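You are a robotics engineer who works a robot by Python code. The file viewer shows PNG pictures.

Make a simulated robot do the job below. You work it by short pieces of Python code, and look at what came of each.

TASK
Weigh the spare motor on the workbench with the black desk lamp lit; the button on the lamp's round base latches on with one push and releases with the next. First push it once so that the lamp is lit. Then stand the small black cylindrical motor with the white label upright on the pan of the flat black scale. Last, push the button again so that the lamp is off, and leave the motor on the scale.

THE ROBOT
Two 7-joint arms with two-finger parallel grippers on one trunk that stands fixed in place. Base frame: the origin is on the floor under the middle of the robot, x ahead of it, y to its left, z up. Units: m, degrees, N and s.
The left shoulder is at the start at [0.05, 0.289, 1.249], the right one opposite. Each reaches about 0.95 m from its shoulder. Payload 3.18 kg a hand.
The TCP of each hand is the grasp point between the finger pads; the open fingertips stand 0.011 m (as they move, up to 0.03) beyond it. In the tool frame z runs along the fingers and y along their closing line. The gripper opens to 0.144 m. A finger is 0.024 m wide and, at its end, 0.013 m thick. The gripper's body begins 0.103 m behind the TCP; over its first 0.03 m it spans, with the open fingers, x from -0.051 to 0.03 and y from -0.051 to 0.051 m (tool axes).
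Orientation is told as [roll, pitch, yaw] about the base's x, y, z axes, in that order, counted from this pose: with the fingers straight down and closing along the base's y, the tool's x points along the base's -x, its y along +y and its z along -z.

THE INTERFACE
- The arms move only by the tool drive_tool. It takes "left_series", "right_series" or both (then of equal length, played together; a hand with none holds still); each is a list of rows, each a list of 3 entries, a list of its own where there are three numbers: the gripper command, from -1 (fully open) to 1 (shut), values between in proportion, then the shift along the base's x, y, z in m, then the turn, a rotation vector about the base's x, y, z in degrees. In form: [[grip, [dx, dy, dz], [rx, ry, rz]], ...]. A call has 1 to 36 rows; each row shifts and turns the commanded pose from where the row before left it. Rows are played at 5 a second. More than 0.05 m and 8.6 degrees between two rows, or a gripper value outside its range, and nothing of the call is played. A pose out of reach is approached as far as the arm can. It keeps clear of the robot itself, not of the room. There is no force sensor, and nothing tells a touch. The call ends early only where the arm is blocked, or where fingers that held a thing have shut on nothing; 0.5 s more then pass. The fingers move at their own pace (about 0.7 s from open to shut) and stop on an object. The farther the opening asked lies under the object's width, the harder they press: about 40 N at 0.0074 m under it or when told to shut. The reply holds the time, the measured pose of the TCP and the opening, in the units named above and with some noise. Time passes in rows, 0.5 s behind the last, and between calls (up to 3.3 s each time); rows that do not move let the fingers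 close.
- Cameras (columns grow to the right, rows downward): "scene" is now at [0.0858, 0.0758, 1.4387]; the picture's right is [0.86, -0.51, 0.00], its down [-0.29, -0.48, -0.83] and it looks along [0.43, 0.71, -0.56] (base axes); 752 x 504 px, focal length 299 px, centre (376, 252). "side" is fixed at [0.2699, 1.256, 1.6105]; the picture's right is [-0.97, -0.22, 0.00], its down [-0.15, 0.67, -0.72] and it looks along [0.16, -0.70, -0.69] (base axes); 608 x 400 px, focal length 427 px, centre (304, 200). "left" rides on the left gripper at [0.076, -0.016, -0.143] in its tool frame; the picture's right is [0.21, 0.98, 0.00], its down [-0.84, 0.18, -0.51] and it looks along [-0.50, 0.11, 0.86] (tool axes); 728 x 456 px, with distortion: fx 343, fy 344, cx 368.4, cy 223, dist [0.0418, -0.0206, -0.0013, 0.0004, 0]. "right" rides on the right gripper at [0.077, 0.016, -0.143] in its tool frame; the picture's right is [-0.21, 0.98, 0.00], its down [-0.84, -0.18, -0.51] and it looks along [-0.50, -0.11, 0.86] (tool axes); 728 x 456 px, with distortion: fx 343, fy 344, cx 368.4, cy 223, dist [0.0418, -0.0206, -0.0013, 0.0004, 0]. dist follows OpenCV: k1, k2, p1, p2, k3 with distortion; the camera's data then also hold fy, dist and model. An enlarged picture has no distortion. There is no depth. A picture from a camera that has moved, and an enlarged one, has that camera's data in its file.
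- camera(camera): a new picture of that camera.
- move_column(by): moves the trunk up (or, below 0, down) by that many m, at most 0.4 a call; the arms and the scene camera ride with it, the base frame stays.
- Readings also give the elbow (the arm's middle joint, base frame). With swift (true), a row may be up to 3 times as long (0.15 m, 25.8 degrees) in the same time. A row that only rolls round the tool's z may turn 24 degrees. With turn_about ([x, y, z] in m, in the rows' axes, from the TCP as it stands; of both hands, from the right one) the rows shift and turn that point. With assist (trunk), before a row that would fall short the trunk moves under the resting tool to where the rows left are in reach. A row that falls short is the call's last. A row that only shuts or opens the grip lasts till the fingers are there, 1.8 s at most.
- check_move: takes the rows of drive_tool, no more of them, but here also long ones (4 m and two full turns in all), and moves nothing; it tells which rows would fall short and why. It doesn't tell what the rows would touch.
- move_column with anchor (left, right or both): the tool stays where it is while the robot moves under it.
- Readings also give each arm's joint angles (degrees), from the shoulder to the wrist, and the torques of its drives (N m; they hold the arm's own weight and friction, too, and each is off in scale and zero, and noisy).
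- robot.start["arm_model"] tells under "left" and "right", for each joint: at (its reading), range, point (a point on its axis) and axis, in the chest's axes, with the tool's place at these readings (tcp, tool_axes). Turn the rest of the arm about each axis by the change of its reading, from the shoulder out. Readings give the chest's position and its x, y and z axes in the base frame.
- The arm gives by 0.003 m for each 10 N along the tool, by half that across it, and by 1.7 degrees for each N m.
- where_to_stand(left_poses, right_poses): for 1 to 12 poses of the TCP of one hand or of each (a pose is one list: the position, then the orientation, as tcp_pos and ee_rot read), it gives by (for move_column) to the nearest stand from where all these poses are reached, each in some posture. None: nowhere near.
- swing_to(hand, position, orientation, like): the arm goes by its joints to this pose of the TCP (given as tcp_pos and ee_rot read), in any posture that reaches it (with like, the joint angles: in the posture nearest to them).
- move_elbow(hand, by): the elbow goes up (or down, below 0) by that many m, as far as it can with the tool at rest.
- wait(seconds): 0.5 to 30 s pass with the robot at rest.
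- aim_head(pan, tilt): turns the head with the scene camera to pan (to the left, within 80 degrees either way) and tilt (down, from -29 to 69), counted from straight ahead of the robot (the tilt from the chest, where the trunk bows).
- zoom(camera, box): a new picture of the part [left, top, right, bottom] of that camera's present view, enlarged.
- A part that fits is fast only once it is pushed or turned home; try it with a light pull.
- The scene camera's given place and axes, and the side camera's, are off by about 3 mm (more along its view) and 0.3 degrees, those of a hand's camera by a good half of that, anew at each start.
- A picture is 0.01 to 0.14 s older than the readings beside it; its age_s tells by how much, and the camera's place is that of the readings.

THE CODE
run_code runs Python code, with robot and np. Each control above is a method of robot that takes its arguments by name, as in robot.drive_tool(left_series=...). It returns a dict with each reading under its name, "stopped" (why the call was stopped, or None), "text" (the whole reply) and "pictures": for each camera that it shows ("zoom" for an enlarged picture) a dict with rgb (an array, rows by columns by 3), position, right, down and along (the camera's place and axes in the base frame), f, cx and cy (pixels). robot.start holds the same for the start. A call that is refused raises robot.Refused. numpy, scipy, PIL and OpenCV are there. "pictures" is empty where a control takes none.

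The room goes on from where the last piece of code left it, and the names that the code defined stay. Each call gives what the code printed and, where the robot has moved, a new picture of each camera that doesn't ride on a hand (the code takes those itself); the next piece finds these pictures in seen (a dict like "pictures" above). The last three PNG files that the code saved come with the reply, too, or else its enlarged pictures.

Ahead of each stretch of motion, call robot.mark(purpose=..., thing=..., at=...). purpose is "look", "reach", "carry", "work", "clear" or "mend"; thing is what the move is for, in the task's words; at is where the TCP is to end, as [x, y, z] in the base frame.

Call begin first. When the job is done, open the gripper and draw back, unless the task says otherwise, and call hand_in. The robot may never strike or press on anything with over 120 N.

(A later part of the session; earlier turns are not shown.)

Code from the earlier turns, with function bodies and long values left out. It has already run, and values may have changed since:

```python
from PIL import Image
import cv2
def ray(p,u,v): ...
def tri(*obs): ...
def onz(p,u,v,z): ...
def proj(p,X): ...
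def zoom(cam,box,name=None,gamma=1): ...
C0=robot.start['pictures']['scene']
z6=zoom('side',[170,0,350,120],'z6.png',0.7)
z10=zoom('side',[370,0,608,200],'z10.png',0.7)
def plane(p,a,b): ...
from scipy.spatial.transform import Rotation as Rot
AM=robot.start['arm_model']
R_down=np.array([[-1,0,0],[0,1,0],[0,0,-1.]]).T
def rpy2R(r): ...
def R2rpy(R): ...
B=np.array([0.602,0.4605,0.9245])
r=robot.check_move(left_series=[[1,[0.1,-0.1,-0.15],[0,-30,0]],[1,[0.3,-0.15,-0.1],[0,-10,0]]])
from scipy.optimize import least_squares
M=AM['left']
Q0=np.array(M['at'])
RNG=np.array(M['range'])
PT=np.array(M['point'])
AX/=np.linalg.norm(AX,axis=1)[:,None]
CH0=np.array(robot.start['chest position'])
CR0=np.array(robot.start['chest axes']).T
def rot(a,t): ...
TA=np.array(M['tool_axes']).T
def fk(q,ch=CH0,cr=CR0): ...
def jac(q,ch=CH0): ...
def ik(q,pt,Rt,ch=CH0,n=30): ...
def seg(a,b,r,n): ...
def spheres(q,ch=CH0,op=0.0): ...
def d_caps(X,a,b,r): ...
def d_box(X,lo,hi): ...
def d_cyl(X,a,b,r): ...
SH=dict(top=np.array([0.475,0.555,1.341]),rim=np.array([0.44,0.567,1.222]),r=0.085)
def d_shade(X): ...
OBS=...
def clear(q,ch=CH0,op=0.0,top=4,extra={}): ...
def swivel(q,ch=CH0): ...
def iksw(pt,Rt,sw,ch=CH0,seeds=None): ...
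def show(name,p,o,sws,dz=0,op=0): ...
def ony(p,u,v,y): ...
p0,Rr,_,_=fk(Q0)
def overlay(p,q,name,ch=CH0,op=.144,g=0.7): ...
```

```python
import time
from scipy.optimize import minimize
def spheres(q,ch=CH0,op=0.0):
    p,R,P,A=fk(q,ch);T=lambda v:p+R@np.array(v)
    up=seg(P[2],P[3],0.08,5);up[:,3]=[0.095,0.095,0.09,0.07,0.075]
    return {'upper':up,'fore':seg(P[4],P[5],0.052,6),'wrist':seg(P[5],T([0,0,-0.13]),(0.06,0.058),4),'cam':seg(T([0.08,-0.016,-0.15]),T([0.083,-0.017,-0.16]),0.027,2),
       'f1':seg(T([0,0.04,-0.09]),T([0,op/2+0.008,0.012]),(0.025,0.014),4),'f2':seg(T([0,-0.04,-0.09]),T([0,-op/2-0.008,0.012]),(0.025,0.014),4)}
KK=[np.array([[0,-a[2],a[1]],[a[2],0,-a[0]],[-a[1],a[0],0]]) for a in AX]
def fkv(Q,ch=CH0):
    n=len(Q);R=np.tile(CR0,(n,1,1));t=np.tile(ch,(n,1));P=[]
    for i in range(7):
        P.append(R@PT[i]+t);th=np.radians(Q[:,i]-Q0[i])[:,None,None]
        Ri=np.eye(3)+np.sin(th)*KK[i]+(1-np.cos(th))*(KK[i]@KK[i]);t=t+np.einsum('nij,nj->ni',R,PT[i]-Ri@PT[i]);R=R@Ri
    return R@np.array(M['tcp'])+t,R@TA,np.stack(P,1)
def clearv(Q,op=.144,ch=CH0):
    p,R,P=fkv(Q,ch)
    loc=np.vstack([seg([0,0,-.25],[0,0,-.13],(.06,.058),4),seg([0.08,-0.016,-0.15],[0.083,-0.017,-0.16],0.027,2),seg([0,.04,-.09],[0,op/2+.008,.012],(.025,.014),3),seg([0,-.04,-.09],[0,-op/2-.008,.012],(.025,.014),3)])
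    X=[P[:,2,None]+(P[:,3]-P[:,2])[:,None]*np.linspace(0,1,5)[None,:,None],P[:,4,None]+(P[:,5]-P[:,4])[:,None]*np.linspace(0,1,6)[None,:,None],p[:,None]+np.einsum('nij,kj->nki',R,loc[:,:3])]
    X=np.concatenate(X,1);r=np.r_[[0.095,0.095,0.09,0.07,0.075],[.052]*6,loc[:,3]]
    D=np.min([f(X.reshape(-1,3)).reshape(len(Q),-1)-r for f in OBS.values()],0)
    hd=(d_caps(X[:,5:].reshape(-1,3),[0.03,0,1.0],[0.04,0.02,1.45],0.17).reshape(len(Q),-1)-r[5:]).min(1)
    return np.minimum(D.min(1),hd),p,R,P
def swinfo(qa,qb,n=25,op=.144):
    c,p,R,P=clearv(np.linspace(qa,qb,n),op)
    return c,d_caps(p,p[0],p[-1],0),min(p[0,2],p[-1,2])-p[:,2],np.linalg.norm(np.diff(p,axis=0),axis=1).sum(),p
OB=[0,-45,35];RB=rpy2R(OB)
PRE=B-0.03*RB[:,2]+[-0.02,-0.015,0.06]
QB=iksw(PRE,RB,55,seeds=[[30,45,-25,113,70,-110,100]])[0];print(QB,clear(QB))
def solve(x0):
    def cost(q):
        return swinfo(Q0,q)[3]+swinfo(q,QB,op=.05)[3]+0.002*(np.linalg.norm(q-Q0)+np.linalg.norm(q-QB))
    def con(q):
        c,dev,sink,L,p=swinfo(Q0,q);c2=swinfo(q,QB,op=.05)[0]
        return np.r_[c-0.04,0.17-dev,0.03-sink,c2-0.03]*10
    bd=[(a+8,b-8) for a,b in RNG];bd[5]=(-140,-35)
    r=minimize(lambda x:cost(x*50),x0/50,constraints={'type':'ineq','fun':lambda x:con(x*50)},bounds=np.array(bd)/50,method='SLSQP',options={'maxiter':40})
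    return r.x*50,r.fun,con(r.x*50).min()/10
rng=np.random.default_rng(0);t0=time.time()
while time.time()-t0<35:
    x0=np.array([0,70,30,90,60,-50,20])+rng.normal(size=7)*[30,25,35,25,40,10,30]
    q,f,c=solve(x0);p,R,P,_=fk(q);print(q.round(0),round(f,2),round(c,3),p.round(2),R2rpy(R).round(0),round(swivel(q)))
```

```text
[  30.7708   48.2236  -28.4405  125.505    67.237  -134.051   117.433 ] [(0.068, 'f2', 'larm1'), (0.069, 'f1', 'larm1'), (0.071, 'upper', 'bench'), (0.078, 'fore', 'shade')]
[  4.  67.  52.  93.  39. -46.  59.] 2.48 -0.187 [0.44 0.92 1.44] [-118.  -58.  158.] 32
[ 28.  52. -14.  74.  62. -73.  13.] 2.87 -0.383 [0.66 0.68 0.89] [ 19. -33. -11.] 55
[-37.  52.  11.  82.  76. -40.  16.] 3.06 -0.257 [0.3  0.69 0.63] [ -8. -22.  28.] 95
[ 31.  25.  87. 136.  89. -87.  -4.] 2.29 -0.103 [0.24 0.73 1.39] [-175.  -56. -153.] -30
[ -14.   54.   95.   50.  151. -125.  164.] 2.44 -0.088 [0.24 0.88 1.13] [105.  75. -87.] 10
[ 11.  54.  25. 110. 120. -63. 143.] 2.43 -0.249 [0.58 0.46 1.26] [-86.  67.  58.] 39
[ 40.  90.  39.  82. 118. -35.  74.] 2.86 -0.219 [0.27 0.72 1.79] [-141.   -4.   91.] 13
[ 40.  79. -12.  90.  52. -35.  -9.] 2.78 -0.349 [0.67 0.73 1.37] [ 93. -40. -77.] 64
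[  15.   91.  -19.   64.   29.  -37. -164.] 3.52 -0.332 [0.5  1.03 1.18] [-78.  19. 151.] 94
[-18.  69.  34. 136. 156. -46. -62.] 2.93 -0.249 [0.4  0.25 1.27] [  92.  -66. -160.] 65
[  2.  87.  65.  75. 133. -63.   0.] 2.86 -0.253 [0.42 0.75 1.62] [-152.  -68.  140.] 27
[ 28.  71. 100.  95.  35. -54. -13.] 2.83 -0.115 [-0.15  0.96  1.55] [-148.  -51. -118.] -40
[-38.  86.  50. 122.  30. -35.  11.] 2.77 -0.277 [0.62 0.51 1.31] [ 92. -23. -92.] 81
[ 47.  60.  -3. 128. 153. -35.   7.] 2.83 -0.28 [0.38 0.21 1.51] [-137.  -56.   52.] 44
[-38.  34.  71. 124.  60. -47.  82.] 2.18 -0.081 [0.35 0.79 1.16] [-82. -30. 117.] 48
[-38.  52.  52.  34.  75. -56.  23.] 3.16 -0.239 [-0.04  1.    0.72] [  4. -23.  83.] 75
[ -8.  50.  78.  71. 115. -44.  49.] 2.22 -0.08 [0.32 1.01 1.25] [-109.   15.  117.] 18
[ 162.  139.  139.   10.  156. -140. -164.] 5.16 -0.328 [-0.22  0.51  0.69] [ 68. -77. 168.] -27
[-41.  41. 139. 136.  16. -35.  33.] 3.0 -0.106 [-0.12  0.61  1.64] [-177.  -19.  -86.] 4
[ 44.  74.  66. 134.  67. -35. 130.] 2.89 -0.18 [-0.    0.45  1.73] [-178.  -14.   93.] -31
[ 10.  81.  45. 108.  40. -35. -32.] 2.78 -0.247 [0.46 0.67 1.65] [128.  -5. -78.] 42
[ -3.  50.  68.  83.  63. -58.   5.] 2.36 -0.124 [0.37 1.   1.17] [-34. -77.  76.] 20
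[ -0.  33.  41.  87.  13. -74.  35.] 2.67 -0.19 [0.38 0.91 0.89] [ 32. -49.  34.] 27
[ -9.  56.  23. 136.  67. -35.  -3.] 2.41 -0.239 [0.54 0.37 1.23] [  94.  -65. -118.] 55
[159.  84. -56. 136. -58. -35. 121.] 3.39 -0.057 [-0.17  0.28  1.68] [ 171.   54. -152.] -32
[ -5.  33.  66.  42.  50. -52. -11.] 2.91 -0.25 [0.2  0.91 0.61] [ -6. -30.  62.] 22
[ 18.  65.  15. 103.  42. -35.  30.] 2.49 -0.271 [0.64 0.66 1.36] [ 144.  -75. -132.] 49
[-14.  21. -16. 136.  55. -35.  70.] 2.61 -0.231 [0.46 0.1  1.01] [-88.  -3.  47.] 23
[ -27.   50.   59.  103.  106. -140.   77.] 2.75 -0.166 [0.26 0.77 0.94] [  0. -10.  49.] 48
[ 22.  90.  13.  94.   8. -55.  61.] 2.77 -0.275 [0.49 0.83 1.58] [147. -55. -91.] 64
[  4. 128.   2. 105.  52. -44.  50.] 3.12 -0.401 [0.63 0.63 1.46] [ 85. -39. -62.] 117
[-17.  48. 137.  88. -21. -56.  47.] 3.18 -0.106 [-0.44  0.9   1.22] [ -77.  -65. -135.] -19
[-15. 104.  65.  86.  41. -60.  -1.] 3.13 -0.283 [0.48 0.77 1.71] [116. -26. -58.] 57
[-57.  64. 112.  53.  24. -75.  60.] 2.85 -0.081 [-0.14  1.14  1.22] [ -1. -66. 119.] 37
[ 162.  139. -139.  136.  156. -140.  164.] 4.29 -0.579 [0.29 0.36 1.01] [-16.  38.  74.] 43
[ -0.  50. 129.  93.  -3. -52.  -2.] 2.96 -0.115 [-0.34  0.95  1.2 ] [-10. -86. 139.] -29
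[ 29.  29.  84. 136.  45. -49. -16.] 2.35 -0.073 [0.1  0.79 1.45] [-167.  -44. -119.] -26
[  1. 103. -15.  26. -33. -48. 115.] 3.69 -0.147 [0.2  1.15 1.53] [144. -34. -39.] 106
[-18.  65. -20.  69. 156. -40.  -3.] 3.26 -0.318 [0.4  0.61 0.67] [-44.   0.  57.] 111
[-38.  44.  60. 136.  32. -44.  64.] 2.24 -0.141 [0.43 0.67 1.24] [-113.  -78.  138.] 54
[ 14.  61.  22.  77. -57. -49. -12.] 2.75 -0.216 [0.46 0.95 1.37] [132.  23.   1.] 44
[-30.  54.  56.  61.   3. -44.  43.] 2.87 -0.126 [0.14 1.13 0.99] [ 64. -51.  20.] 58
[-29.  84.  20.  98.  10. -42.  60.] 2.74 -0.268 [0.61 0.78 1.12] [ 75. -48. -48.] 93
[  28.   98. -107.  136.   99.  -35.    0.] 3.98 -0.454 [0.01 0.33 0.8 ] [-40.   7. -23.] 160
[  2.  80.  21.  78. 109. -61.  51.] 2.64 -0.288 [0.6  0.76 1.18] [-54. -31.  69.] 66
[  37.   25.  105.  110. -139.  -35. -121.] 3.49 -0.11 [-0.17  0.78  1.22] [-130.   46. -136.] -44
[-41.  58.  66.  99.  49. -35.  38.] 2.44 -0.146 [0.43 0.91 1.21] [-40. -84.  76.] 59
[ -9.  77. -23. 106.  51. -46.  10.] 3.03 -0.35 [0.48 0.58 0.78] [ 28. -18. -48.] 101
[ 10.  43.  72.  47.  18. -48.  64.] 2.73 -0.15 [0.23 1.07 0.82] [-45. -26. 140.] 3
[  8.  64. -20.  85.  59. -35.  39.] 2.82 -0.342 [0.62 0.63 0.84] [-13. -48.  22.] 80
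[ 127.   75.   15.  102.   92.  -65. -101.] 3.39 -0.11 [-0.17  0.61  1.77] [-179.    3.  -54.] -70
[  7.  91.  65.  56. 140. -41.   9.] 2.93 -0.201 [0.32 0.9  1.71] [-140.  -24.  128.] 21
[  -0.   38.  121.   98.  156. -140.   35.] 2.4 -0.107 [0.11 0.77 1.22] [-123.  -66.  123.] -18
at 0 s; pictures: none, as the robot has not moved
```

```python
def Rtop(tilt,yaw,roll=0): # camera on top, fingers leaning 'tilt' from the vertical toward heading 'yaw'
    return rpy2R([0,-tilt,yaw])@rot([0,0,1],np.radians(180+roll))
def tab(name,pf,tilts,yaws,sws,dz=0,op=0):
    ch=CH0+[0,0,dz]
    for t in tilts:
        for y in yaws:
            R=Rtop(t,y);print(name,t,y)
            for sw in sws:
                ss=iksw(pf(R),R,sw,ch,seeds=[[20,40,0,100,120,100,0]])
                if ss: print('    ',sw,ss[0].round(0).astype(int).tolist(),fk(ss[0],ch)[2][3].round(2),clear(ss[0],ch,op,3))
tab('button',lambda R:B-0.035*R[:,2],(45,60),(40,70),(0,30,50,70))
tab('motor',lambda R:np.array([0.545,0.777,0.95]),(55,68),(40,60,80),(30,50,70),op=.07)
tab('scale',lambda R:np.array([0.37,0.879,0.97]),(55,68),(55,75),(30,50,70),op=.07)
```

```text
button 45 40
     0 [18, 2, 6, 118, 117, 117, -16] [0.19 0.3  0.91] [(0.02, 'upper', 'bench'), (0.041, 'f1', 'larm1'), (0.041, 'f2', 'larm1')]
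     30 [19, 26, -12, 118, 130, 127, 4] [0.19 0.45 0.95] [(-0.026, 'upper', 'bench'), (0.041, 'f1', 'larm1'), (0.041, 'f2', 'larm1')]
     50 [26, 42, -27, 118, 143, 127, 22] [0.2  0.52 1.01] [(0.034, 'upper', 'bench'), (0.041, 'f1', 'larm1'), (0.041, 'f2', 'larm1')]
     70 [41, 55, -50, 118, 159, 120, 44] [0.22 0.57 1.09] [(0.041, 'f1', 'larm1'), (0.041, 'f2', 'larm1'), (0.084, 'fore', 'shade')]
button 45 70
     0 [28, -1, -2, 100, 86, 134, 1] [0.25 0.28 0.94] [(0.036, 'f1', 'larm1'), (0.043, 'f2', 'larm1'), (0.05, 'upper', 'bench')]
     30 [33, 20, -23, 100, 88, 164, -2] [0.26 0.4  0.97] [(0.002, 'upper', 'bench'), (0.036, 'f1', 'larm1'), (0.043, 'f2', 'larm1')]
     70 [57, 42, -63, 100, 136, 157, 40] [0.3  0.51 1.1 ] [(0.036, 'f1', 'larm1'), (0.043, 'f2', 'larm1'), (0.076, 'fore', 'shade')]
button 60 40
     0 [7, 0, 2, 120, 120, 90, 4] [0.13 0.29 0.89] [(0.031, 'upper', 'bench'), (0.044, 'f1', 'larm1'), (0.044, 'f2', 'larm1')]
     30 [10, 25, -16, 120, 123, 108, 20] [0.14 0.44 0.92] [(-0.048, 'upper', 'bench'), (0.005, 'fore', 'bench'), (0.044, 'f1', 'larm1')]
     50 [18, 40, -31, 120, 128, 116, 33] [0.16 0.51 0.98] [(0.009, 'upper', 'bench'), (0.044, 'f1', 'larm1'), (0.044, 'f2', 'larm1')]
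     70 [34, 53, -54, 120, 137, 120, 48] [0.2  0.56 1.06] [(0.044, 'f1', 'larm1'), (0.044, 'f2', 'larm1'), (0.055, 'wrist', 'bench')]
button 60 70
     0 [22, -3, -7, 99, 82, 117, 18] [0.22 0.27 0.92] [(0.039, 'f1', 'larm1'), (0.045, 'f2', 'larm1'), (0.058, 'upper', 'bench')]
     30 [29, 18, -29, 99, 85, 148, 14] [0.24 0.39 0.95] [(-0.019, 'upper', 'bench'), (0.039, 'f1', 'larm1'), (0.042, 'fore', 'bench')]
motor 55 40
motor 55 60
     30 [12, 36, 18, 94, 148, 90, 16] [0.14 0.51 0.97] [(-0.002, 'upper', 'bench'), (0.001, 'f1', 'tape'), (0.044, 'fore', 'bench')]
     50 [8, 50, 7, 94, 157, 90, 32] [0.11 0.57 1.02] [(0.001, 'f1', 'tape'), (0.048, 'upper', 'bench'), (0.06, 'f2', 'tape')]
motor 55 80
     30 [23, 36, 7, 84, 127, 106, 27] [0.2  0.5  0.99] [(-0.009, 'f1', 'tape'), (0.018, 'upper', 'bench'), (0.045, 'wrist', 'shade')]
     50 [24, 48, -9, 84, 139, 110, 38] [0.18 0.56 1.04] [(-0.009, 'f1', 'tape'), (0.045, 'wrist', 'shade'), (0.053, 'fore', 'shade')]
     70 [31, 61, -30, 84, 154, 110, 53] [0.17 0.6  1.1 ] [(-0.009, 'f1', 'tape'), (0.045, 'wrist', 'shade'), (0.053, 'fore', 'shade')]
motor 68 40
motor 68 60
     30 [7, 32, 18, 96, 139, 74, 30] [0.12 0.49 0.95] [(-0.024, 'upper', 'bench'), (-0.0, 'f1', 'tape'), (0.012, 'fore', 'bench')]
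     50 [3, 46, 6, 96, 143, 80, 44] [0.1  0.55 1.  ] [(-0.0, 'f1', 'tape'), (0.025, 'upper', 'bench'), (0.043, 'wrist', 'bench')]
     70 [4, 60, -8, 96, 149, 83, 58] [0.09 0.6  1.06] [(-0.0, 'f1', 'tape'), (0.043, 'wrist', 'bench'), (0.06, 'f2', 'tape')]
motor 68 80
     30 [19, 32, 6, 84, 117, 97, 37] [0.18 0.49 0.97] [(-0.01, 'f1', 'tape'), (-0.004, 'upper', 'bench'), (0.025, 'fore', 'bench')]
     50 [20, 45, -10, 84, 126, 105, 46] [0.17 0.54 1.01] [(-0.01, 'f1', 'tape'), (0.04, 'upper', 'bench'), (0.043, 'wrist', 'bench')]
     70 [27, 57, -31, 84, 138, 110, 57] [0.17 0.59 1.07] [(-0.01, 'f1', 'tape'), (0.043, 'wrist', 'bench'), (0.069, 'f2', 'tape')]
scale 55 55
scale 55 75
     30 [-3, 36, 42, 101, 148, 94, 12] [0.06 0.52 0.97] [(0.001, 'upper', 'bench'), (0.049, 'fore', 'bench'), (0.057, 'fore', 'jar')]
     50 [-16, 48, 37, 101, 157, 94, 28] [0.01 0.57 1.02] [(0.067, 'wrist', 'jar'), (0.069, 'wrist', 'scale'), (0.071, 'upper', 'bench')]
scale 68 55
scale 68 75
     30 [-7, 31, 40, 103, 141, 78, 25] [0.04 0.49 0.94] [(-0.006, 'upper', 'bench'), (0.016, 'fore', 'bench'), (0.038, 'wrist', 'jar')]
     50 [-18, 43, 34, 103, 144, 83, 40] [-0.    0.55  1.  ] [(0.038, 'wrist', 'jar'), (0.048, 'fore', 'jar'), (0.048, 'wrist', 'scale')]
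     70 [-30, 56, 30, 103, 149, 86, 55] [-0.02  0.6   1.07] [(0.038, 'wrist', 'jar'), (0.048, 'wrist', 'scale'), (0.063, 'fore', 'jar')]
at 0 s; pictures: none, as the robot has not moved
```

```python
tab('button',lambda R:B-0.035*R[:,2],(30,40),(30,50),(-30,-15,0,15))
tab('motor',lambda R:np.array([0.545,0.777,0.95]),(45,55),(20,35),(-80,-60,-40,-20),op=.07)
tab('scale',lambda R:np.array([0.37,0.879,0.97]),(45,55),(35,60),(-80,-60,-40,-20),op=.07)
for t in (30,40):
  for y in (30,50,70):
    for sw in (-20,0):
      R=Rtop(t,y);ss=iksw(B-0.03*R[:,2]+[-0.04,-0.03,0.07],R,sw,seeds=[[20,0,0,110,100,120,0]])
      if ss:
        c,dev,sink,L,p=swinfo(Q0,ss[0]);print(t,y,sw,ss[0].round(0),c.min().round(3),c.argmin(),dev.max().round(3),sink.max().round(3),round(L,2))
```

```text
button 30 30
     -30 [35, -16, 31, 112, 104, 126, -58] [0.28 0.2  0.98] [(0.036, 'f2', 'larm1'), (0.038, 'f1', 'larm1'), (0.045, 'wrist', 'shade')]
     -15 [30, -5, 21, 112, 109, 135, -52] [0.26 0.27 0.95] [(0.036, 'f2', 'larm1'), (0.038, 'f1', 'larm1'), (0.045, 'wrist', 'shade')]
     0 [27, 6, 12, 112, 116, 142, -44] [0.24 0.33 0.94] [(0.002, 'upper', 'bench'), (0.036, 'f2', 'larm1'), (0.038, 'f1', 'larm1')]
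     15 [25, 18, 3, 112, 127, 143, -31] [0.23 0.4  0.95] [(-0.025, 'upper', 'bench'), (0.036, 'f2', 'larm1'), (0.038, 'f1', 'larm1')]
button 30 50
     -30 [37, -18, 27, 106, 94, 122, -34] [0.28 0.19 0.98] [(0.035, 'f1', 'larm1'), (0.038, 'f2', 'larm1'), (0.063, 'cam', 'larm1')]
     -15 [32, -7, 16, 106, 96, 135, -32] [0.27 0.25 0.96] [(0.035, 'f1', 'larm1'), (0.038, 'f2', 'larm1'), (0.063, 'cam', 'larm1')]
     0 [30, 4, 7, 106, 100, 147, -29] [0.26 0.32 0.95] [(0.021, 'upper', 'bench'), (0.035, 'f1', 'larm1'), (0.038, 'f2', 'larm1')]
     15 [30, 15, -3, 106, 107, 154, -22] [0.25 0.38 0.96] [(-0.013, 'upper', 'bench'), (0.035, 'f1', 'larm1'), (0.038, 'f2', 'larm1')]
button 40 30
     -30 [28, -19, 29, 118, 117, 109, -48] [0.24 0.18 0.95] [(0.039, 'f2', 'larm1'), (0.041, 'f1', 'larm1'), (0.073, 'wrist', 'shade')]
     -15 [23, -8, 19, 118, 120, 117, -40] [0.22 0.25 0.92] [(0.039, 'f2', 'larm1'), (0.041, 'f1', 'larm1'), (0.073, 'wrist', 'shade')]
     0 [19, 4, 11, 118, 125, 123, -30] [0.2  0.32 0.92] [(0.006, 'upper', 'bench'), (0.039, 'f2', 'larm1'), (0.041, 'f1', 'larm1')]
     15 [18, 16, 3, 118, 133, 126, -18] [0.19 0.39 0.92] [(-0.047, 'upper', 'bench'), (0.031, 'fore', 'bench'), (0.039, 'f2', 'larm1')]
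button 40 50
     -30 [29, -21, 23, 111, 100, 106, -23] [0.24 0.17 0.96] [(0.038, 'f1', 'larm1'), (0.041, 'f2', 'larm1'), (0.092, 'cam', 'larm1')]
     -15 [25, -10, 13, 111, 102, 118, -19] [0.23 0.23 0.94] [(0.038, 'f1', 'larm1'), (0.041, 'f2', 'larm1'), (0.092, 'cam', 'larm1')]
     0 [24, 2, 4, 111, 105, 130, -15] [0.23 0.3  0.93] [(0.026, 'upper', 'bench'), (0.038, 'f1', 'larm1'), (0.041, 'f2', 'larm1')]
     15 [24, 14, -5, 111, 110, 138, -9] [0.22 0.37 0.94] [(-0.028, 'upper', 'bench'), (0.038, 'f1', 'larm1'), (0.041, 'f2', 'larm1')]
motor 45 20
     -80 [74, 9, 94, 87, 122, 95, -111] [0.39 0.38 1.15] [(0.031, 'f1', 'tape'), (0.033, 'fore', 'shade'), (0.035, 'f2', 'tape')]
     -60 [60, 10, 81, 87, 131, 103, -101] [0.36 0.38 1.08] [(0.031, 'f1', 'tape'), (0.035, 'f2', 'tape'), (0.074, 'fore', 'shade')]
     -40 [47, 14, 69, 87, 142, 106, -89] [0.31 0.4  1.02] [(0.031, 'f1', 'tape'), (0.035, 'f2', 'tape'), (0.048, 'upper', 'bench')]
     -20 [35, 20, 57, 87, 156, 105, -74] [0.26 0.44 0.98] [(0.012, 'upper', 'bench'), (0.031, 'f1', 'tape'), (0.035, 'f2', 'tape')]
motor 45 35
     -80 [74, 3, 93, 91, 125, 80, -92] [0.4  0.34 1.15] [(0.02, 'f1', 'tape'), (0.034, 'fore', 'shade'), (0.046, 'f2', 'tape')]
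     -60 [60, 4, 79, 91, 130, 89, -81] [0.37 0.34 1.07] [(0.02, 'f1', 'tape'), (0.046, 'f2', 'tape'), (0.053, 'wrist', 'shade')]
     -40 [47, 8, 66, 91, 138, 95, -69] [0.32 0.37 1.01] [(0.02, 'f1', 'tape'), (0.044, 'upper', 'bench'), (0.046, 'f2', 'tape')]
     -20 [35, 15, 54, 91, 148, 98, -55] [0.26 0.41 0.97] [(0.002, 'upper', 'bench'), (0.02, 'f1', 'tape'), (0.046, 'f2', 'tape')]
motor 55 20
     -80 [71, 8, 97, 91, 135, 96, -117] [0.39 0.37 1.13] [(0.03, 'f1', 'tape'), (0.034, 'f2', 'tape'), (0.06, 'fore', 'shade')]
     -60 [57, 8, 85, 91, 145, 99, -104] [0.35 0.37 1.06] [(0.03, 'f1', 'tape'), (0.034, 'f2', 'tape'), (0.062, 'wrist', 'scale')]
     -40 [44, 11, 72, 91, 157, 99, -89] [0.3  0.39 1.  ] [(0.028, 'upper', 'bench'), (0.03, 'f1', 'tape'), (0.034, 'f2', 'tape')]
motor 55 35
     -80 [71, 1, 96, 96, 141, 78, -99] [0.39 0.32 1.13] [(0.019, 'f1', 'tape'), (0.045, 'f2', 'tape'), (0.062, 'fore', 'shade')]
     -60 [57, 1, 82, 96, 146, 82, -84] [0.36 0.32 1.05] [(0.019, 'f1', 'tape'), (0.045, 'f2', 'tape'), (0.069, 'wrist', 'bench')]
     -40 [43, 4, 69, 96, 152, 85, -69] [0.3  0.35 0.99] [(0.019, 'f1', 'tape'), (0.032, 'upper', 'bench'), (0.045, 'f2', 'tape')]
     -20 [30, 11, 56, 96, 160, 84, -53] [0.24 0.38 0.95] [(-0.019, 'upper', 'bench'), (0.019, 'f1', 'tape'), (0.03, 'fore', 'bench')]
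scale 45 35
     -80 [74, 24, 97, 93, 118, 103, -117] [0.36 0.47 1.15] [(0.013, 'upper', 'shade'), (0.051, 'fore', 'shade'), (0.084, 'wrist', 'scale')]
     -60 [59, 23, 89, 93, 126, 111, -107] [0.33 0.46 1.08] [(0.084, 'wrist', 'scale'), (0.087, 'wrist', 'jar'), (0.091, 'upper', 'shade')]
     -40 [43, 25, 81, 93, 138, 115, -95] [0.27 0.47 1.02] [(0.047, 'upper', 'bench'), (0.078, 'fore', 'jar'), (0.084, 'wrist', 'scale')]
     -20 [28, 28, 73, 93, 153, 114, -79] [0.2  0.48 0.98] [(0.008, 'upper', 'bench'), (0.054, 'fore', 'jar'), (0.068, 'fore', 'bench')]
scale 45 60
     -80 [75, 13, 95, 99, 122, 77, -83] [0.38 0.4  1.15] [(0.036, 'fore', 'shade'), (0.036, 'upper', 'shade'), (0.082, 'wrist', 'jar')]
     -60 [60, 13, 85, 99, 125, 88, -73] [0.35 0.4  1.07] [(0.082, 'wrist', 'jar'), (0.084, 'wrist', 'scale'), (0.09, 'fore', 'shade')]
     -40 [45, 16, 75, 99, 131, 96, -62] [0.3  0.42 1.01] [(0.037, 'upper', 'bench'), (0.082, 'wrist', 'jar'), (0.084, 'wrist', 'scale')]
     -20 [30, 21, 66, 99, 139, 101, -49] [0.23 0.44 0.97] [(-0.004, 'upper', 'bench'), (0.06, 'fore', 'bench'), (0.075, 'fore', 'jar')]
scale 55 35
     -80 [71, 23, 102, 96, 130, 104, -123] [0.35 0.46 1.14] [(0.032, 'upper', 'shade'), (0.066, 'wrist', 'jar'), (0.067, 'wrist', 'scale')]
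     -60 [56, 21, 94, 96, 140, 108, -109] [0.32 0.45 1.06] [(0.066, 'wrist', 'jar'), (0.067, 'wrist', 'scale'), (0.087, 'upper', 'bench')]
     -40 [40, 21, 85, 96, 153, 108, -94] [0.26 0.45 1.  ] [(0.026, 'upper', 'bench'), (0.061, 'fore', 'jar'), (0.066, 'wrist', 'jar')]
scale 55 60
     -80 [72, 10, 99, 103, 139, 72, -90] [0.38 0.38 1.13] [(0.059, 'wrist', 'jar'), (0.06, 'fore', 'shade'), (0.062, 'upper', 'shade')]
     -60 [57, 9, 89, 103, 141, 79, -75] [0.35 0.38 1.05] [(0.059, 'wrist', 'jar'), (0.067, 'wrist', 'scale'), (0.082, 'upper', 'bench')]
     -40 [41, 11, 78, 103, 145, 84, -60] [0.29 0.39 0.99] [(0.016, 'upper', 'bench'), (0.059, 'wrist', 'jar'), (0.065, 'fore', 'bench')]
     -20 [27, 15, 68, 103, 150, 86, -44] [0.21 0.41 0.95] [(-0.027, 'upper', 'bench'), (0.034, 'fore', 'bench'), (0.059, 'wrist', 'jar')]
30 30 -20 [ 35. -11.  20. 122.  78. 161. -80.] -0.077 17 0.131 0.0 0.59
30 50 -20 [ 36. -14.  16. 116.  71. 154. -56.] -0.066 15 0.133 0.0 0.6
30 70 -20 [ 40. -15.  14. 108.  59. 156. -39.] -0.072 15 0.135 0.0 0.6
40 30 -20 [ 27. -14.  18. 129. 100. 135. -58.] -0.083 16 0.141 0.0 0.6
40 30 0 [ 23.   3.   8. 129. 103. 150. -51.] -0.074 17 0.17 0.0 0.65
40 50 -20 [ 29. -16.  12. 121.  85. 132. -37.] -0.07 16 0.14 0.0 0.61
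40 50 0 [ 27.   0.   0. 121.  79. 157. -42.] -0.06 16 0.162 0.0 0.64
40 70 -20 [ 34. -18.   9. 110.  68. 136. -20.] -0.064 15 0.143 0.0 0.62
at 0 s; pictures: none, as the robot has not moved
```

```python
def selfc(Q,op=.144):
    p,R,P=fkv(Q)
    loc=np.vstack([seg([0,0,-.25],[0,0,-.13],(.06,.058),3),[[0.083,-0.017,-0.16,0.03]],seg([0,.04,-.09],[0,op/2+.008,.012],(.025,.014),2),seg([0,-.04,-.09],[0,-op/2-.008,.012],(.025,.014),2)])
    X=p[:,None]+np.einsum('nij,kj->nki',R,loc[:,:3])
    U=P[:,1,None]+(P[:,3]-P[:,1])[:,None]*np.linspace(0,.8,5)[None,:,None]
    return (np.linalg.norm(X[:,:,None]-U[:,None],axis=3)-loc[None,:,3,None]-0.095).min((1,2))
RB=Rtop(38,38)
PRE=B-0.03*RB[:,2]+[-0.045,-0.055,0.055]
QB=iksw(PRE,RB,-15,seeds=[[20,0,0,110,100,120,0]])[0];print(PRE,QB,clear(QB,op=.144))
def solve(x0,m):
    def cost(q):
        return swinfo(Q0,q)[3]+swinfo(q,QB)[3]+0.002*(np.linalg.norm(q-Q0)+np.linalg.norm(q-QB))
    def con(q):
        c,dev,sink,L,p=swinfo(Q0,q);c2,dev2,sink2,_,_=swinfo(q,QB)
        return np.r_[c-m,0.15-dev,0.03-sink,c2[:-4]-m,c2[-4:]-0.03,0.15-dev2,0.03-sink2,selfc(np.r_[np.linspace(Q0,q,8),np.linspace(q,QB,8)])-0.03]*10
    bd=[(a+8,b-8) for a,b in RNG];bd[5]=(35,150)
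    r=minimize(lambda x:cost(x*50),x0/50,constraints={'type':'ineq','fun':lambda x:con(x*50)},bounds=np.array(bd)/50,method='SLSQP',options={'maxiter':60})
    return r.x*50,r.fun,con(r.x*50).min()/10
for m in (0.03,0.04,0.05):
  for k in range(4):
    x0=np.array([75,-5,70,130,90,90,-40])+rng.normal(size=7)*[15,5,15,3,20,15,20]
    q,f,c=solve(x0,m);p,R,P,_=fk(q);print(m,q.round(0),round(f,2),round(c,3),p.round(2),R[:,2].round(2),P[3].round(2),P[5].round(2),round(swivel(q)))
```

```text
[0.5424 0.3941 1.0031] [ 24.7421 -12.204    9.2398 126.1746  91.6443 139.5528 -47.1782] [(0.084, 'cam', 'shade'), (0.11, 'upper', 'bench'), (0.11, 'wrist', 'rhand'), (0.112, 'wrist', 'shade')]
0.03 [161.  47. -90. 136.   1.  35. 164.] 3.75 -0.264 [ 0.09 -0.02  1.43] [-0.24 -0.87 -0.42] [0.14 0.53 1.5 ] [0.15 0.2  1.54] 128
0.03 [  82.  -15.  -14.   69. -156.   35. -164.] 3.92 -0.271 [ 0.73 -0.07  1.63] [ 0.64 -0.59  0.48] [0.4  0.19 1.23] [0.57 0.08 1.5 ] 13
0.03 [  18.    4.  -39.  102. -156.  150.  -33.] 3.24 -0.208 [ 0.23 -0.03  0.9 ] [-0.77 -0.46 -0.45] [0.19 0.3  0.91] [0.43 0.08 1.02] 17
0.03 [  52.  -15.   47.  136.   -6.   68. -164.] 1.73 -0.068 [0.09 0.51 1.37] [-0.91  0.21  0.35] [0.34 0.22 1.04] [0.32 0.46 1.28] -44
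0.04 [  56.    2.  -12.  136. -156.  150.  -89.] 2.86 -0.188 [0.34 0.02 1.26] [ 0.06 -0.84 -0.55] [0.37 0.29 1.07] [0.33 0.23 1.4 ] 12
0.04 [  51.    3.   48.  136.   36.  150. -109.] 1.09 -0.09 [0.22 0.63 1.1 ] [-0.24  0.49 -0.84] [0.34 0.33 1.04] [0.27 0.51 1.31] -34
0.04 [ 28. -10.  69. 136.  96. 121. -49.] 1.22 -0.064 [0.21 0.66 0.92] [-0.09  0.52 -0.85] [0.23 0.25 0.93] [0.23 0.53 1.13] -32
0.04 [ 57.  -1.  93. 136. 144. 150. -92.] 1.25 -0.066 [0.4  0.65 1.12] [ 0.94  0.32 -0.14] [0.36 0.31 1.05] [0.17 0.57 1.15] -61
0.05 [  51.   -4.  -25.  115. -156.  150.  -27.] 2.96 -0.189 [ 0.36 -0.05  1.18] [-0.29 -0.71 -0.64] [0.35 0.25 1.04] [0.44 0.13 1.34] 17
0.05 [ 56.  -7. -10. 135.  84. 131. -68.] 1.4 0.0 [0.53 0.36 1.39] [ 0.82  0.57 -0.06] [0.37 0.24 1.07] [0.33 0.22 1.41] 5
0.05 [ -58.  -15. -139.  136. -156.  150.  164.] 3.85 -0.269 [-0.31  0.25  1.4 ] [-0.68  0.73  0.08] [-0.26  0.18  1.08] [-0.14  0.07  1.38] -30
0.05 [  23.   -6.  -48.  136. -156.  124.  -50.] 3.17 -0.211 [ 0.17 -0.13  1.08] [-0.4  -0.76 -0.51] [0.21 0.23 0.93] [0.27 0.06 1.21] 14
at 0 s; pictures: none, as the robot has not moved
```

```python
print(selfc(np.array([Q0,QB])))
def evalpaths(V,QB,n=12):
    # V: (N,k,7)
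    N,k,_=V.shape;W=np.concatenate([np.tile(Q0,(N,1,1)),V,np.tile(QB,(N,1,1))],1)
    s=np.linspace(0,1,n)[None,None,:,None];Q=W[:,:-1,None]*(1-s)+W[:,1:,None]*s
    c,p,R,P=clearv(Q.reshape(-1,7));sc=selfc(Q.reshape(-1,7))
    c=c.reshape(N,-1).min(1);sc=sc.reshape(N,-1).min(1);p=p.reshape(N,k+1,n,3)
    L=np.linalg.norm(np.diff(p,axis=2),axis=3).sum((1,2))
    a=p[:,:,:1];b=p[:,:,-1:];t=np.clip(((p-a)*(b-a)).sum(-1,keepdims=True)/((b-a)**2).sum(-1,keepdims=True),0,1)
    dev=np.linalg.norm(p-a-t*(b-a),axis=3).max((1,2));sink=(np.minimum(a[...,2],b[...,2])-p[...,2]).max((1,2))
    JL=np.linalg.norm(np.diff(W,axis=1),axis=2).sum(1)
    return c,sc,L,dev,sink,JL
def cem(mu,QB,m,it=35,N=250):
    sd=np.ones_like(mu)*np.array([20,12,25,15,35,25,35.]);lo=RNG[:,0]+8;hi=RNG[:,1]-8;lo[5]=35;hi[5]=150
    best=(9e9,None)
    for i in range(it):
        V=np.clip(mu+sd*rng.normal(size=(N,)+mu.shape),lo,hi);c,sc,L,dev,sink,JL=evalpaths(V,QB)
        f=L+0.002*JL+20*(np.maximum(m-c,0)+np.maximum(0.02-sc,0)+np.maximum(dev-0.16,0)+np.maximum(sink-.03,0))
        o=np.argsort(f);E=V[o[:25]];mu=E.mean(0);sd=0.7*sd+0.3*E.std(0)
        if f[o[0]]<best[0]:best=(f[o[0]],V[o[0]])
    return best
for mu in ([[75,-5,70,125,70,100,-40]],[[60,0,90,120,110,90,-60]],[[70,0,20,130,70,120,-60]],[[85,-3,80,120,70,100,-40],[55,-5,70,120,120,90,-60]]):
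    t0=time.time();f,V=cem(np.array(mu,float),QB,0.04);print(round(f,2),[round(float(x[0]),3) for x in evalpaths(V[None],QB,30)],round(time.time()-t0))
    for q in V:
        p,R,P,_=fk(q);print('   ',q.round(0),p.round(2),R[:,2].round(2),P[3].round(2),P[5].round(2),round(swivel(q)))
```

```text
[0.1731 0.1485]
1.08 [0.038, 0.068, 0.667, 0.063, 0.0, 209.081] 6
    [ 30. -15.   3. 136.   7. 137. -17.] [0.25 0.47 1.18] [-0.49  0.79 -0.37] [0.26 0.2  0.96] [0.37 0.27 1.27] -14
1.09 [0.039, 0.065, 0.663, 0.063, 0.0, 212.231] 6
    [ 31. -14.   3. 136.   5. 142. -16.] [0.25 0.46 1.17] [-0.47  0.78 -0.42] [0.26 0.2  0.96] [0.37 0.27 1.27] -14
1.35 [0.038, 0.127, 1.005, 0.119, 0.0, 173.105] 6
    [ 65.  -8. -10. 134.  67. 145. -32.] [0.5  0.38 1.43] [ 0.77  0.63 -0.1 ] [0.39 0.23 1.12] [0.3  0.22 1.45] 7
1.34 [0.027, 0.12, 0.703, 0.035, 0.0, 191.713] 9
    [ 85.   2.  71. 136.  59. 125.   1.] [0.24 0.66 1.1 ] [ 0.18  0.35 -0.92] [0.41 0.33 1.23] [0.19 0.57 1.33] -76
    [ 16.  -4.  47. 136.  86. 135. -27.] [0.27 0.64 0.95] [-0.06  0.63 -0.78] [0.17 0.29 0.9 ] [0.28 0.49 1.15] -15
at 0 s; pictures: none, as the robot has not moved
```

```python
RB=Rtop(38,55)
PRE=B-0.03*RB[:,2]+[-0.02,-0.02,0.05]
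QB=iksw(PRE,RB,-15,seeds=[[20,0,0,110,100,120,0]])[0];print(PRE,QB,clear(QB))
def ev(V,n=14):
    N=len(V);s=np.linspace(0,1,n)[None,:,None]
    Q1=(Q0*(1-s)+V[:,None]*s).reshape(-1,7);Q2=(V[:,None]*(1-s)+QB*s).reshape(-1,7)
    c1,p1,_,_=clearv(Q1);c2,p2,_,_=clearv(Q2,op=0.04)
    L=sum(np.linalg.norm(np.diff(p.reshape(N,n,3),axis=1),axis=2).sum(1) for p in(p1,p2))
    return c1.reshape(N,n).min(1),c2.reshape(N,n).min(1),selfc(Q1).reshape(N,n).min(1),L,np.linalg.norm(V-Q0,axis=1)+np.linalg.norm(V-QB,axis=1)
for q2min,q4max in((-10,132),(-13,135)):
    lo=RNG[:,0]+8;hi=RNG[:,1]-8;lo[1]=q2min;hi[3]=q4max;hi[5]=142
    mu=np.array([35,-10,3,130,10,135,-17.]);sd=np.array([15,5,15,8,25,15,15.]);best=(9e9,)
    for i in range(40):
        V=np.clip(mu+sd*rng.normal(size=(200,7)),lo,hi);c1,c2,sc,L,JL=ev(V)
        f=L+0.003*JL+20*(np.maximum(.045-c1,0)+np.maximum(.035-c2,0)+np.maximum(.05-sc,0));o=np.argsort(f);E=V[o[:20]];mu=E.mean(0);sd=.7*sd+.3*E.std(0)
        if f[o[0]]<best[0]:best=(f[o[0]],V[o[0]])
    QA=best[1];print(QA.round(1),[round(float(x[0]),3) for x in ev(QA[None],40)])
    for q in np.r_[np.linspace(Q0,QA,9),np.linspace(QA,QB,7)[1:]]:
        p,R,P,_=fk(q);print('  ',p.round(2),R[:,2].round(2),P[3].round(2),P[5].round(2),round(swivel(q)),clear(q,op=.144,top=2),selfc(q[None]).round(3))
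```

```text
[0.5714 0.4254 0.9981] [ 30.5855 -11.3872  10.1402 113.7255  85.501  134.7874 -28.9226] [(0.066, 'f1', 'larm1'), (0.07, 'f2', 'larm1'), (0.081, 'cam', 'shade'), (0.096, 'cam', 'larm2')]
[ 31.3 -10.   -2.8 131.9  -2.9 142.  -27.1] [0.044, 0.035, 0.053, 0.724, 215.252]
   [0.19 0.7  1.23] [ 0.  0. -1.] [0.36 0.41 1.4 ] [0.19 0.7  1.48] -98 [(0.085, 'upper', 'shade'), (0.103, 'fore', 'shade')] [0.173]
   [0.17 0.68 1.25] [-0.19  0.1  -0.98] [0.39 0.39 1.35] [0.22 0.65 1.49] -82 [(0.061, 'upper', 'shade'), (0.071, 'fore', 'shade')] [0.163]
   [0.17 0.65 1.27] [-0.36  0.21 -0.91] [0.4  0.37 1.29] [0.27 0.6  1.5 ] -65 [(0.049, 'upper', 'shade'), (0.055, 'fore', 'shade')] [0.147]
   [0.19 0.62 1.29] [-0.5   0.32 -0.81] [0.41 0.35 1.23] [0.31 0.54 1.49] -49 [(0.044, 'fore', 'shade'), (0.061, 'upper', 'shade')] [0.129]
   [0.21 0.59 1.29] [-0.59  0.43 -0.69] [0.41 0.32 1.17] [0.35 0.48 1.46] -35 [(0.053, 'fore', 'shade'), (0.08, 'wrist', 'shade')] [0.112]
   [0.23 0.55 1.28] [-0.64  0.53 -0.56] [0.39 0.3  1.11] [0.39 0.42 1.42] -23 [(0.059, 'wrist', 'shade'), (0.072, 'fore', 'shade')] [0.096]
   [0.24 0.52 1.26] [-0.64  0.63 -0.43] [0.36 0.27 1.05] [0.4  0.36 1.37] -14 [(0.053, 'f1', 'shade'), (0.054, 'wrist', 'shade')] [0.081]
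   [0.25 0.48 1.24] [-0.61  0.72 -0.33] [0.31 0.25 1.  ] [0.41 0.3  1.32] -9 [(0.043, 'f1', 'shade'), (0.072, 'wrist', 'shade')] [0.067]
   [0.25 0.45 1.2 ] [-0.54  0.8  -0.26] [0.26 0.22 0.96] [0.39 0.25 1.27] -7 [(0.052, 'f1', 'shade'), (0.058, 'wrist', 'rhand')] [0.053]
   [0.31 0.47 1.18] [-0.38  0.87 -0.31] [0.26 0.22 0.96] [0.41 0.25 1.26] -8 [(0.02, 'f1', 'shade'), (0.064, 'wrist', 'rhand')] [0.103]
   [0.37 0.49 1.15] [-0.21  0.9  -0.39] [0.26 0.22 0.96] [0.42 0.26 1.25] -10 [(0.03, 'f1', 'shade'), (0.058, 'wrist', 'shade')] [0.131]
   [0.43 0.49 1.12] [-0.04  0.87 -0.48] [0.26 0.22 0.96] [0.44 0.27 1.24] -11 [(0.053, 'wrist', 'shade'), (0.058, 'cam', 'shade')] [0.15]
   [0.48 0.48 1.08] [ 0.11  0.8  -0.59] [0.26 0.22 0.96] [0.46 0.28 1.23] -12 [(0.045, 'cam', 'shade'), (0.064, 'wrist', 'shade')] [0.16]
   [0.53 0.46 1.04] [ 0.25  0.67 -0.7 ] [0.26 0.22 0.96] [0.47 0.29 1.21] -14 [(0.045, 'f1', 'larm1'), (0.056, 'cam', 'shade')] [0.169]
   [0.57 0.43 1.  ] [ 0.35  0.5  -0.79] [0.26 0.22 0.96] [0.48 0.3  1.2 ] -15 [(0.075, 'f1', 'larm1'), (0.081, 'cam', 'shade')] [0.173]
[ 31.5 -13.    2.6 135.    6.  136.8 -11.4] [0.044, 0.035, 0.068, 0.689, 200.911]
   [0.19 0.7  1.23] [ 0.  0. -1.] [0.36 0.41 1.4 ] [0.19 0.7  1.48] -98 [(0.085, 'upper', 'shade'), (0.103, 'fore', 'shade')] [0.173]
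   [0.18 0.68 1.25] [-0.18  0.11 -0.98] [0.39 0.39 1.35] [0.22 0.65 1.49] -82 [(0.062, 'upper', 'shade'), (0.071, 'fore', 'shade')] [0.164]
   [0.18 0.65 1.26] [-0.34  0.22 -0.91] [0.4  0.37 1.29] [0.26 0.6  1.49] -67 [(0.053, 'upper', 'shade'), (0.055, 'fore', 'shade')] [0.152]
   [0.19 0.63 1.27] [-0.47  0.33 -0.82] [0.41 0.34 1.23] [0.31 0.54 1.48] -51 [(0.045, 'fore', 'shade'), (0.067, 'upper', 'shade')] [0.136]
   [0.21 0.6  1.27] [-0.55  0.44 -0.71] [0.41 0.31 1.17] [0.35 0.48 1.45] -38 [(0.053, 'fore', 'shade'), (0.073, 'wrist', 'shade')] [0.121]
   [0.23 0.56 1.26] [-0.59  0.54 -0.59] [0.39 0.29 1.11] [0.38 0.43 1.41] -27 [(0.051, 'wrist', 'shade'), (0.07, 'fore', 'shade')] [0.107]
   [0.24 0.53 1.25] [-0.59  0.64 -0.49] [0.36 0.26 1.05] [0.39 0.37 1.37] -19 [(0.045, 'wrist', 'shade'), (0.051, 'f1', 'shade')] [0.094]
   [0.25 0.5  1.22] [-0.56  0.73 -0.4 ] [0.31 0.23 1.  ] [0.39 0.32 1.32] -14 [(0.045, 'f1', 'shade'), (0.062, 'wrist', 'shade')] [0.082]
   [0.25 0.47 1.19] [-0.5   0.79 -0.34] [0.26 0.21 0.96] [0.38 0.27 1.27] -12 [(0.054, 'f1', 'shade'), (0.081, 'fore', 'rhand')] [0.068]
   [0.31 0.49 1.17] [-0.34  0.86 -0.38] [0.26 0.21 0.96] [0.4  0.27 1.26] -13 [(0.022, 'f1', 'shade'), (0.066, 'wrist', 'shade')] [0.106]
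   [0.37 0.5  1.14] [-0.17  0.88 -0.44] [0.26 0.21 0.96] [0.41 0.28 1.25] -13 [(0.024, 'f1', 'shade'), (0.048, 'wrist', 'shade')] [0.133]
   [0.43 0.5  1.11] [-0.01  0.85 -0.52] [0.26 0.22 0.96] [0.43 0.28 1.24] -14 [(0.046, 'wrist', 'shade'), (0.049, 'cam', 'shade')] [0.149]
   [0.48 0.48 1.07] [ 0.14  0.78 -0.61] [0.26 0.22 0.96] [0.45 0.29 1.23] -14 [(0.037, 'cam', 'shade'), (0.06, 'wrist', 'shade')] [0.16]
   [0.53 0.46 1.04] [ 0.26  0.66 -0.7 ] [0.26 0.22 0.96] [0.47 0.29 1.21] -15 [(0.043, 'f1', 'larm1'), (0.051, 'cam', 'shade')] [0.169]
   [0.57 0.43 1.  ] [ 0.35  0.5  -0.79] [0.26 0.22 0.96] [0.48 0.3  1.2 ] -15 [(0.075, 'f1', 'larm1'), (0.081, 'cam', 'shade')] [0.173]
at 0 s; pictures: none, as the robot has not moved
```

```python
from scipy.interpolate import CubicSpline
QA=np.array([31.5,-12,1,134,4,138,-16.])
def rows_from(poses,p,R,grip):
    rows=[];g=np.broadcast_to(grip,len(poses))
    for (pn,Rn),gi in zip(poses,g):
        rows.append([float(gi),(pn-p).tolist(),Rot.from_matrix(Rn@R.T).as_rotvec(degrees=True).tolist()]);p,R=pn,Rn
    return rows
def window(q,op,ch=CH0):
    p,R,_,_=fk(q,ch);out=[(swivel(q,ch),clearv(q[None],op,ch)[0][0])]
    for sg in(1,-1):
        x=q.copy();prev=None
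        for k in range(40):
            n=np.linalg.svd(jac(x,ch)[0])[2][-1]
            n=n*sg if prev is None else n*np.sign(n@prev)
            prev=n;y=x+n*8
            if (y<RNG[:,0]).any() or (y>RNG[:,1]).any():break
            x,e=ik(y,p,R,ch);out.append((swivel(x,ch),clearv(x[None],op,ch)[0][0]))
    o=np.array(sorted(out));ok=o[o[:,1]>0.005,0]
    return 'feas %d..%d safe %s min %.3f'%(o[0,0],o[-1,0],(round(ok.min()),round(ok.max())) if len(ok) else None,o[:,1].min())
def minnorm(q,poses,ch=CH0,sub=3):
    out=[];p,R,_,_=fk(q,ch)
    for pn,Rn in poses:
        rv=Rot.from_matrix(Rn@R.T).as_rotvec()
        for s in np.arange(1,sub+1)/sub: q,e=ik(q,p+(pn-p)*s,Rot.from_rotvec(rv*s).as_matrix()@R,ch)
        out.append(q);p,R=pn,Rn
    return np.array(out)
QQ=np.r_[np.linspace(Q0,QA,19)[1:],np.linspace(QA,QB,11)[1:]]
poses=[fk(q)[:2] for q in QQ]
rows=rows_from(poses,*fk(Q0)[:2],1)
print(max(np.linalg.norm(r[1]) for r in rows),max(np.linalg.norm(r[2]) for r in rows))
print(robot.check_move(left_series=rows)['text'])
MN=minnorm(Q0,poses)
for i,(q,m) in enumerate(zip(QQ,MN)): print(i+1,round(swivel(q)),round(swivel(m)),m.round(0),window(q,0.03))
```

```text
0.04058529216389107 8.569642121719024
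every row is in reach
1 -91 -93 [112.  13.  63. 105.  19. 123.  11.] feas -170..-69 safe (-170, -76) min -0.010
2 -84 -88 [108.  11.  61. 106.  18. 121.  12.] feas -166..-62 safe (-167, -70) min -0.019
3 -77 -83 [105.   8.  58. 108.  18. 120.  13.] feas -167..-56 safe (-168, -66) min -0.021
4 -70 -78 [101.   6.  56. 110.  17. 118.  14.] feas -168..-49 safe (-169, -59) min -0.017
5 -63 -73 [ 98.   3.  53. 112.  17. 117.  14.] feas -164..-42 safe (-165, -49) min -0.011
6 -56 -68 [ 94.  -0.  51. 113.  17. 115.  15.] feas -165..-36 safe (-165, -43) min -0.006
7 -49 -63 [ 90.  -3.  49. 115.  17. 114.  16.] feas -166..-30 safe (-166, -36) min -0.009
8 -43 -58 [ 86.  -6.  46. 117.  16. 113.  17.] feas -100..-24 safe (-78, -30) min -0.015
9 -37 -54 [ 82. -10.  44. 118.  16. 111.  18.] feas -80..-20 safe (-67, -20) min -0.026
10 -31 -51 [ 78. -13.  41. 120.  16. 110.  18.] feas -65..-15 safe (-52, -15) min -0.024
11 -27 -48 [ 73. -16.  39. 122.  16. 109.  19.] feas -55..-11 safe (-47, -11) min -0.024
12 -23 -45 [ 69. -20.  37. 124.  16. 108.  20.] feas -46..-7 safe (-42, -7) min -0.007
13 -19 -43 [ 64. -23.  34. 125.  16. 106.  21.] feas -42..-4 safe (-39, -4) min -0.000
14 -16 -38 [ 57. -23.  28. 127.  16. 110.  16.] feas -35..-1 safe (-35, -2) min 0.034
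15 -14 -33 [ 50. -23.  22. 129.  15. 113.  12.] feas -28..0 safe (-29, 0) min 0.049
16 -12 -29 [ 44. -23.  17. 131.  14. 116.   9.] feas -26..1 safe (-27, 1) min 0.052
17 -11 -26 [ 38. -23.  12. 132.  13. 119.   5.] feas -25..0 safe (-26, 1) min 0.056
18 -11 -23 [ 32. -23.   7. 134.  12. 122.   2.] feas -21..0 safe (-21, 1) min 0.059
19 -11 -23 [ 32. -22.   8. 132.  20. 121.  -1.] feas -21..0 safe (-21, 0) min 0.055
20 -12 -23 [ 32. -21.   9. 130.  28. 121.  -5.] feas -21..0 safe (-22, 0) min 0.038
21 -12 -23 [ 32. -21.   9. 128.  35. 121.  -8.] feas -22..0 safe (-23, -1) min 0.036
22 -12 -22 [ 32. -20.  10. 126.  43. 121. -11.] feas -23..0 safe (-23, -1) min 0.043
23 -13 -22 [ 32. -20.  11. 124.  50. 122. -14.] feas -24..0 safe (-24, -1) min 0.048
24 -13 -23 [ 32. -19.  12. 122.  57. 122. -17.] feas -25..-1 safe (-25, -2) min 0.041
25 -14 -23 [ 32. -19.  13. 120.  65. 123. -20.] feas -26..-1 safe (-27, -1) min 0.040
26 -14 -23 [ 32. -19.  14. 118.  72. 124. -22.] feas -27..0 safe (-28, 0) min 0.044
27 -15 -23 [ 32. -18.  15. 116.  79. 124. -25.] feas -24..2 safe (-24, 2) min 0.033
28 -15 -24 [ 32. -18.  16. 114.  86. 125. -28.] feas -25..5 safe (-26, 5) min 0.018
at 0 s; pictures: scene, side
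```

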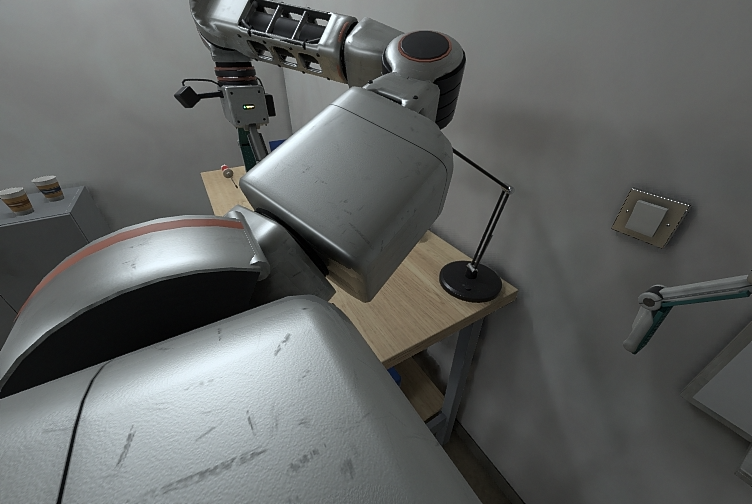

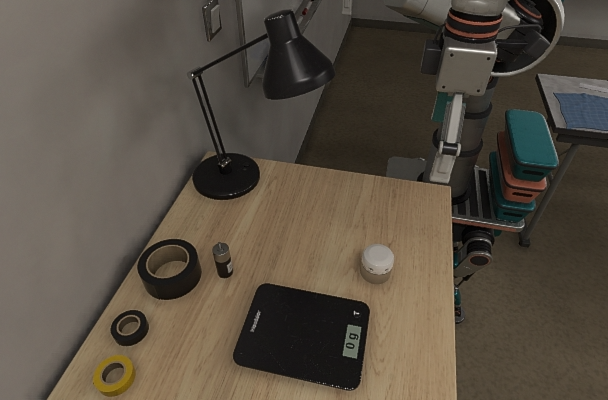

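```python
pA,RA,_,_=fk(QA);print(pA,R2rpy(RA))
for sw in(-20,-15,-11,-5,0):
    for s in iksw(pA,RA,sw,seeds=[QA]):
        c,dev,sink,L,p=swinfo(Q0,s,50);print(sw,s.round(0),c.min().round(3),dev.max().round(3),sink.max().round(3))
# first wall-clearance and right-hand check of the real wall
print(tri((z6,155,65),(C0,648,219)))
```

```text
[0.2523 0.4631 1.1942] [ 42.8226  64.6161 -11.7584]
-20 [ 32. -20.   5. 134.  11. 125.  -3.] 0.039 0.062 0.0
-15 [ 32. -16.   3. 134.   7. 132.  -9.] 0.041 0.065 0.0
-11 [ 32. -12.   1. 134.   4. 138. -16.] 0.042 0.067 0.0
-5 [ 32.  -7.  -2. 134.  -3. 147. -26.] 0.039 0.071 0.0
0 [ 32.  -2.  -4. 134. -11. 158. -38.] 0.034 0.073 0.0
(array([0.7377, 0.2309, 1.1907]), array([0.0002, 0.0002]))
at 0 s; pictures: none, as the robot has not moved
```

```python
robot.mark(purpose='reach',thing="button on the lamp's round base",at=PRE.round(3).tolist())
r=robot.swing_to(hand='left',position=pA.tolist(),orientation=R2rpy(RA).tolist(),like=QA.tolist())
print(r['text'])
def state(r):
    global q,ch,p,R
    q=np.array(r['left_joint angles']);ch=np.array(r['chest position']);p=np.array(r['left_tcp_pos']);R=rpy2R(r['left_ee_rot'])
    print('stopped',r['stopped'],'swivel',round(swivel(q,ch)),'fk err',fk(q,ch,np.array(r['chest axes']).T)[0]-p,clear(q,ch,r['left_opening']))
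state(r)
```

```text
Traceback (most recent call last):
  File "code18", line 3, in <module>
    r=robot.swing_to(hand='left',position=pA.tolist(),orientation=R2rpy(RA).tolist(),like=QA.tolist())
Refused: it found no way there; nothing moved
at 0 s; pictures: scene, side
```

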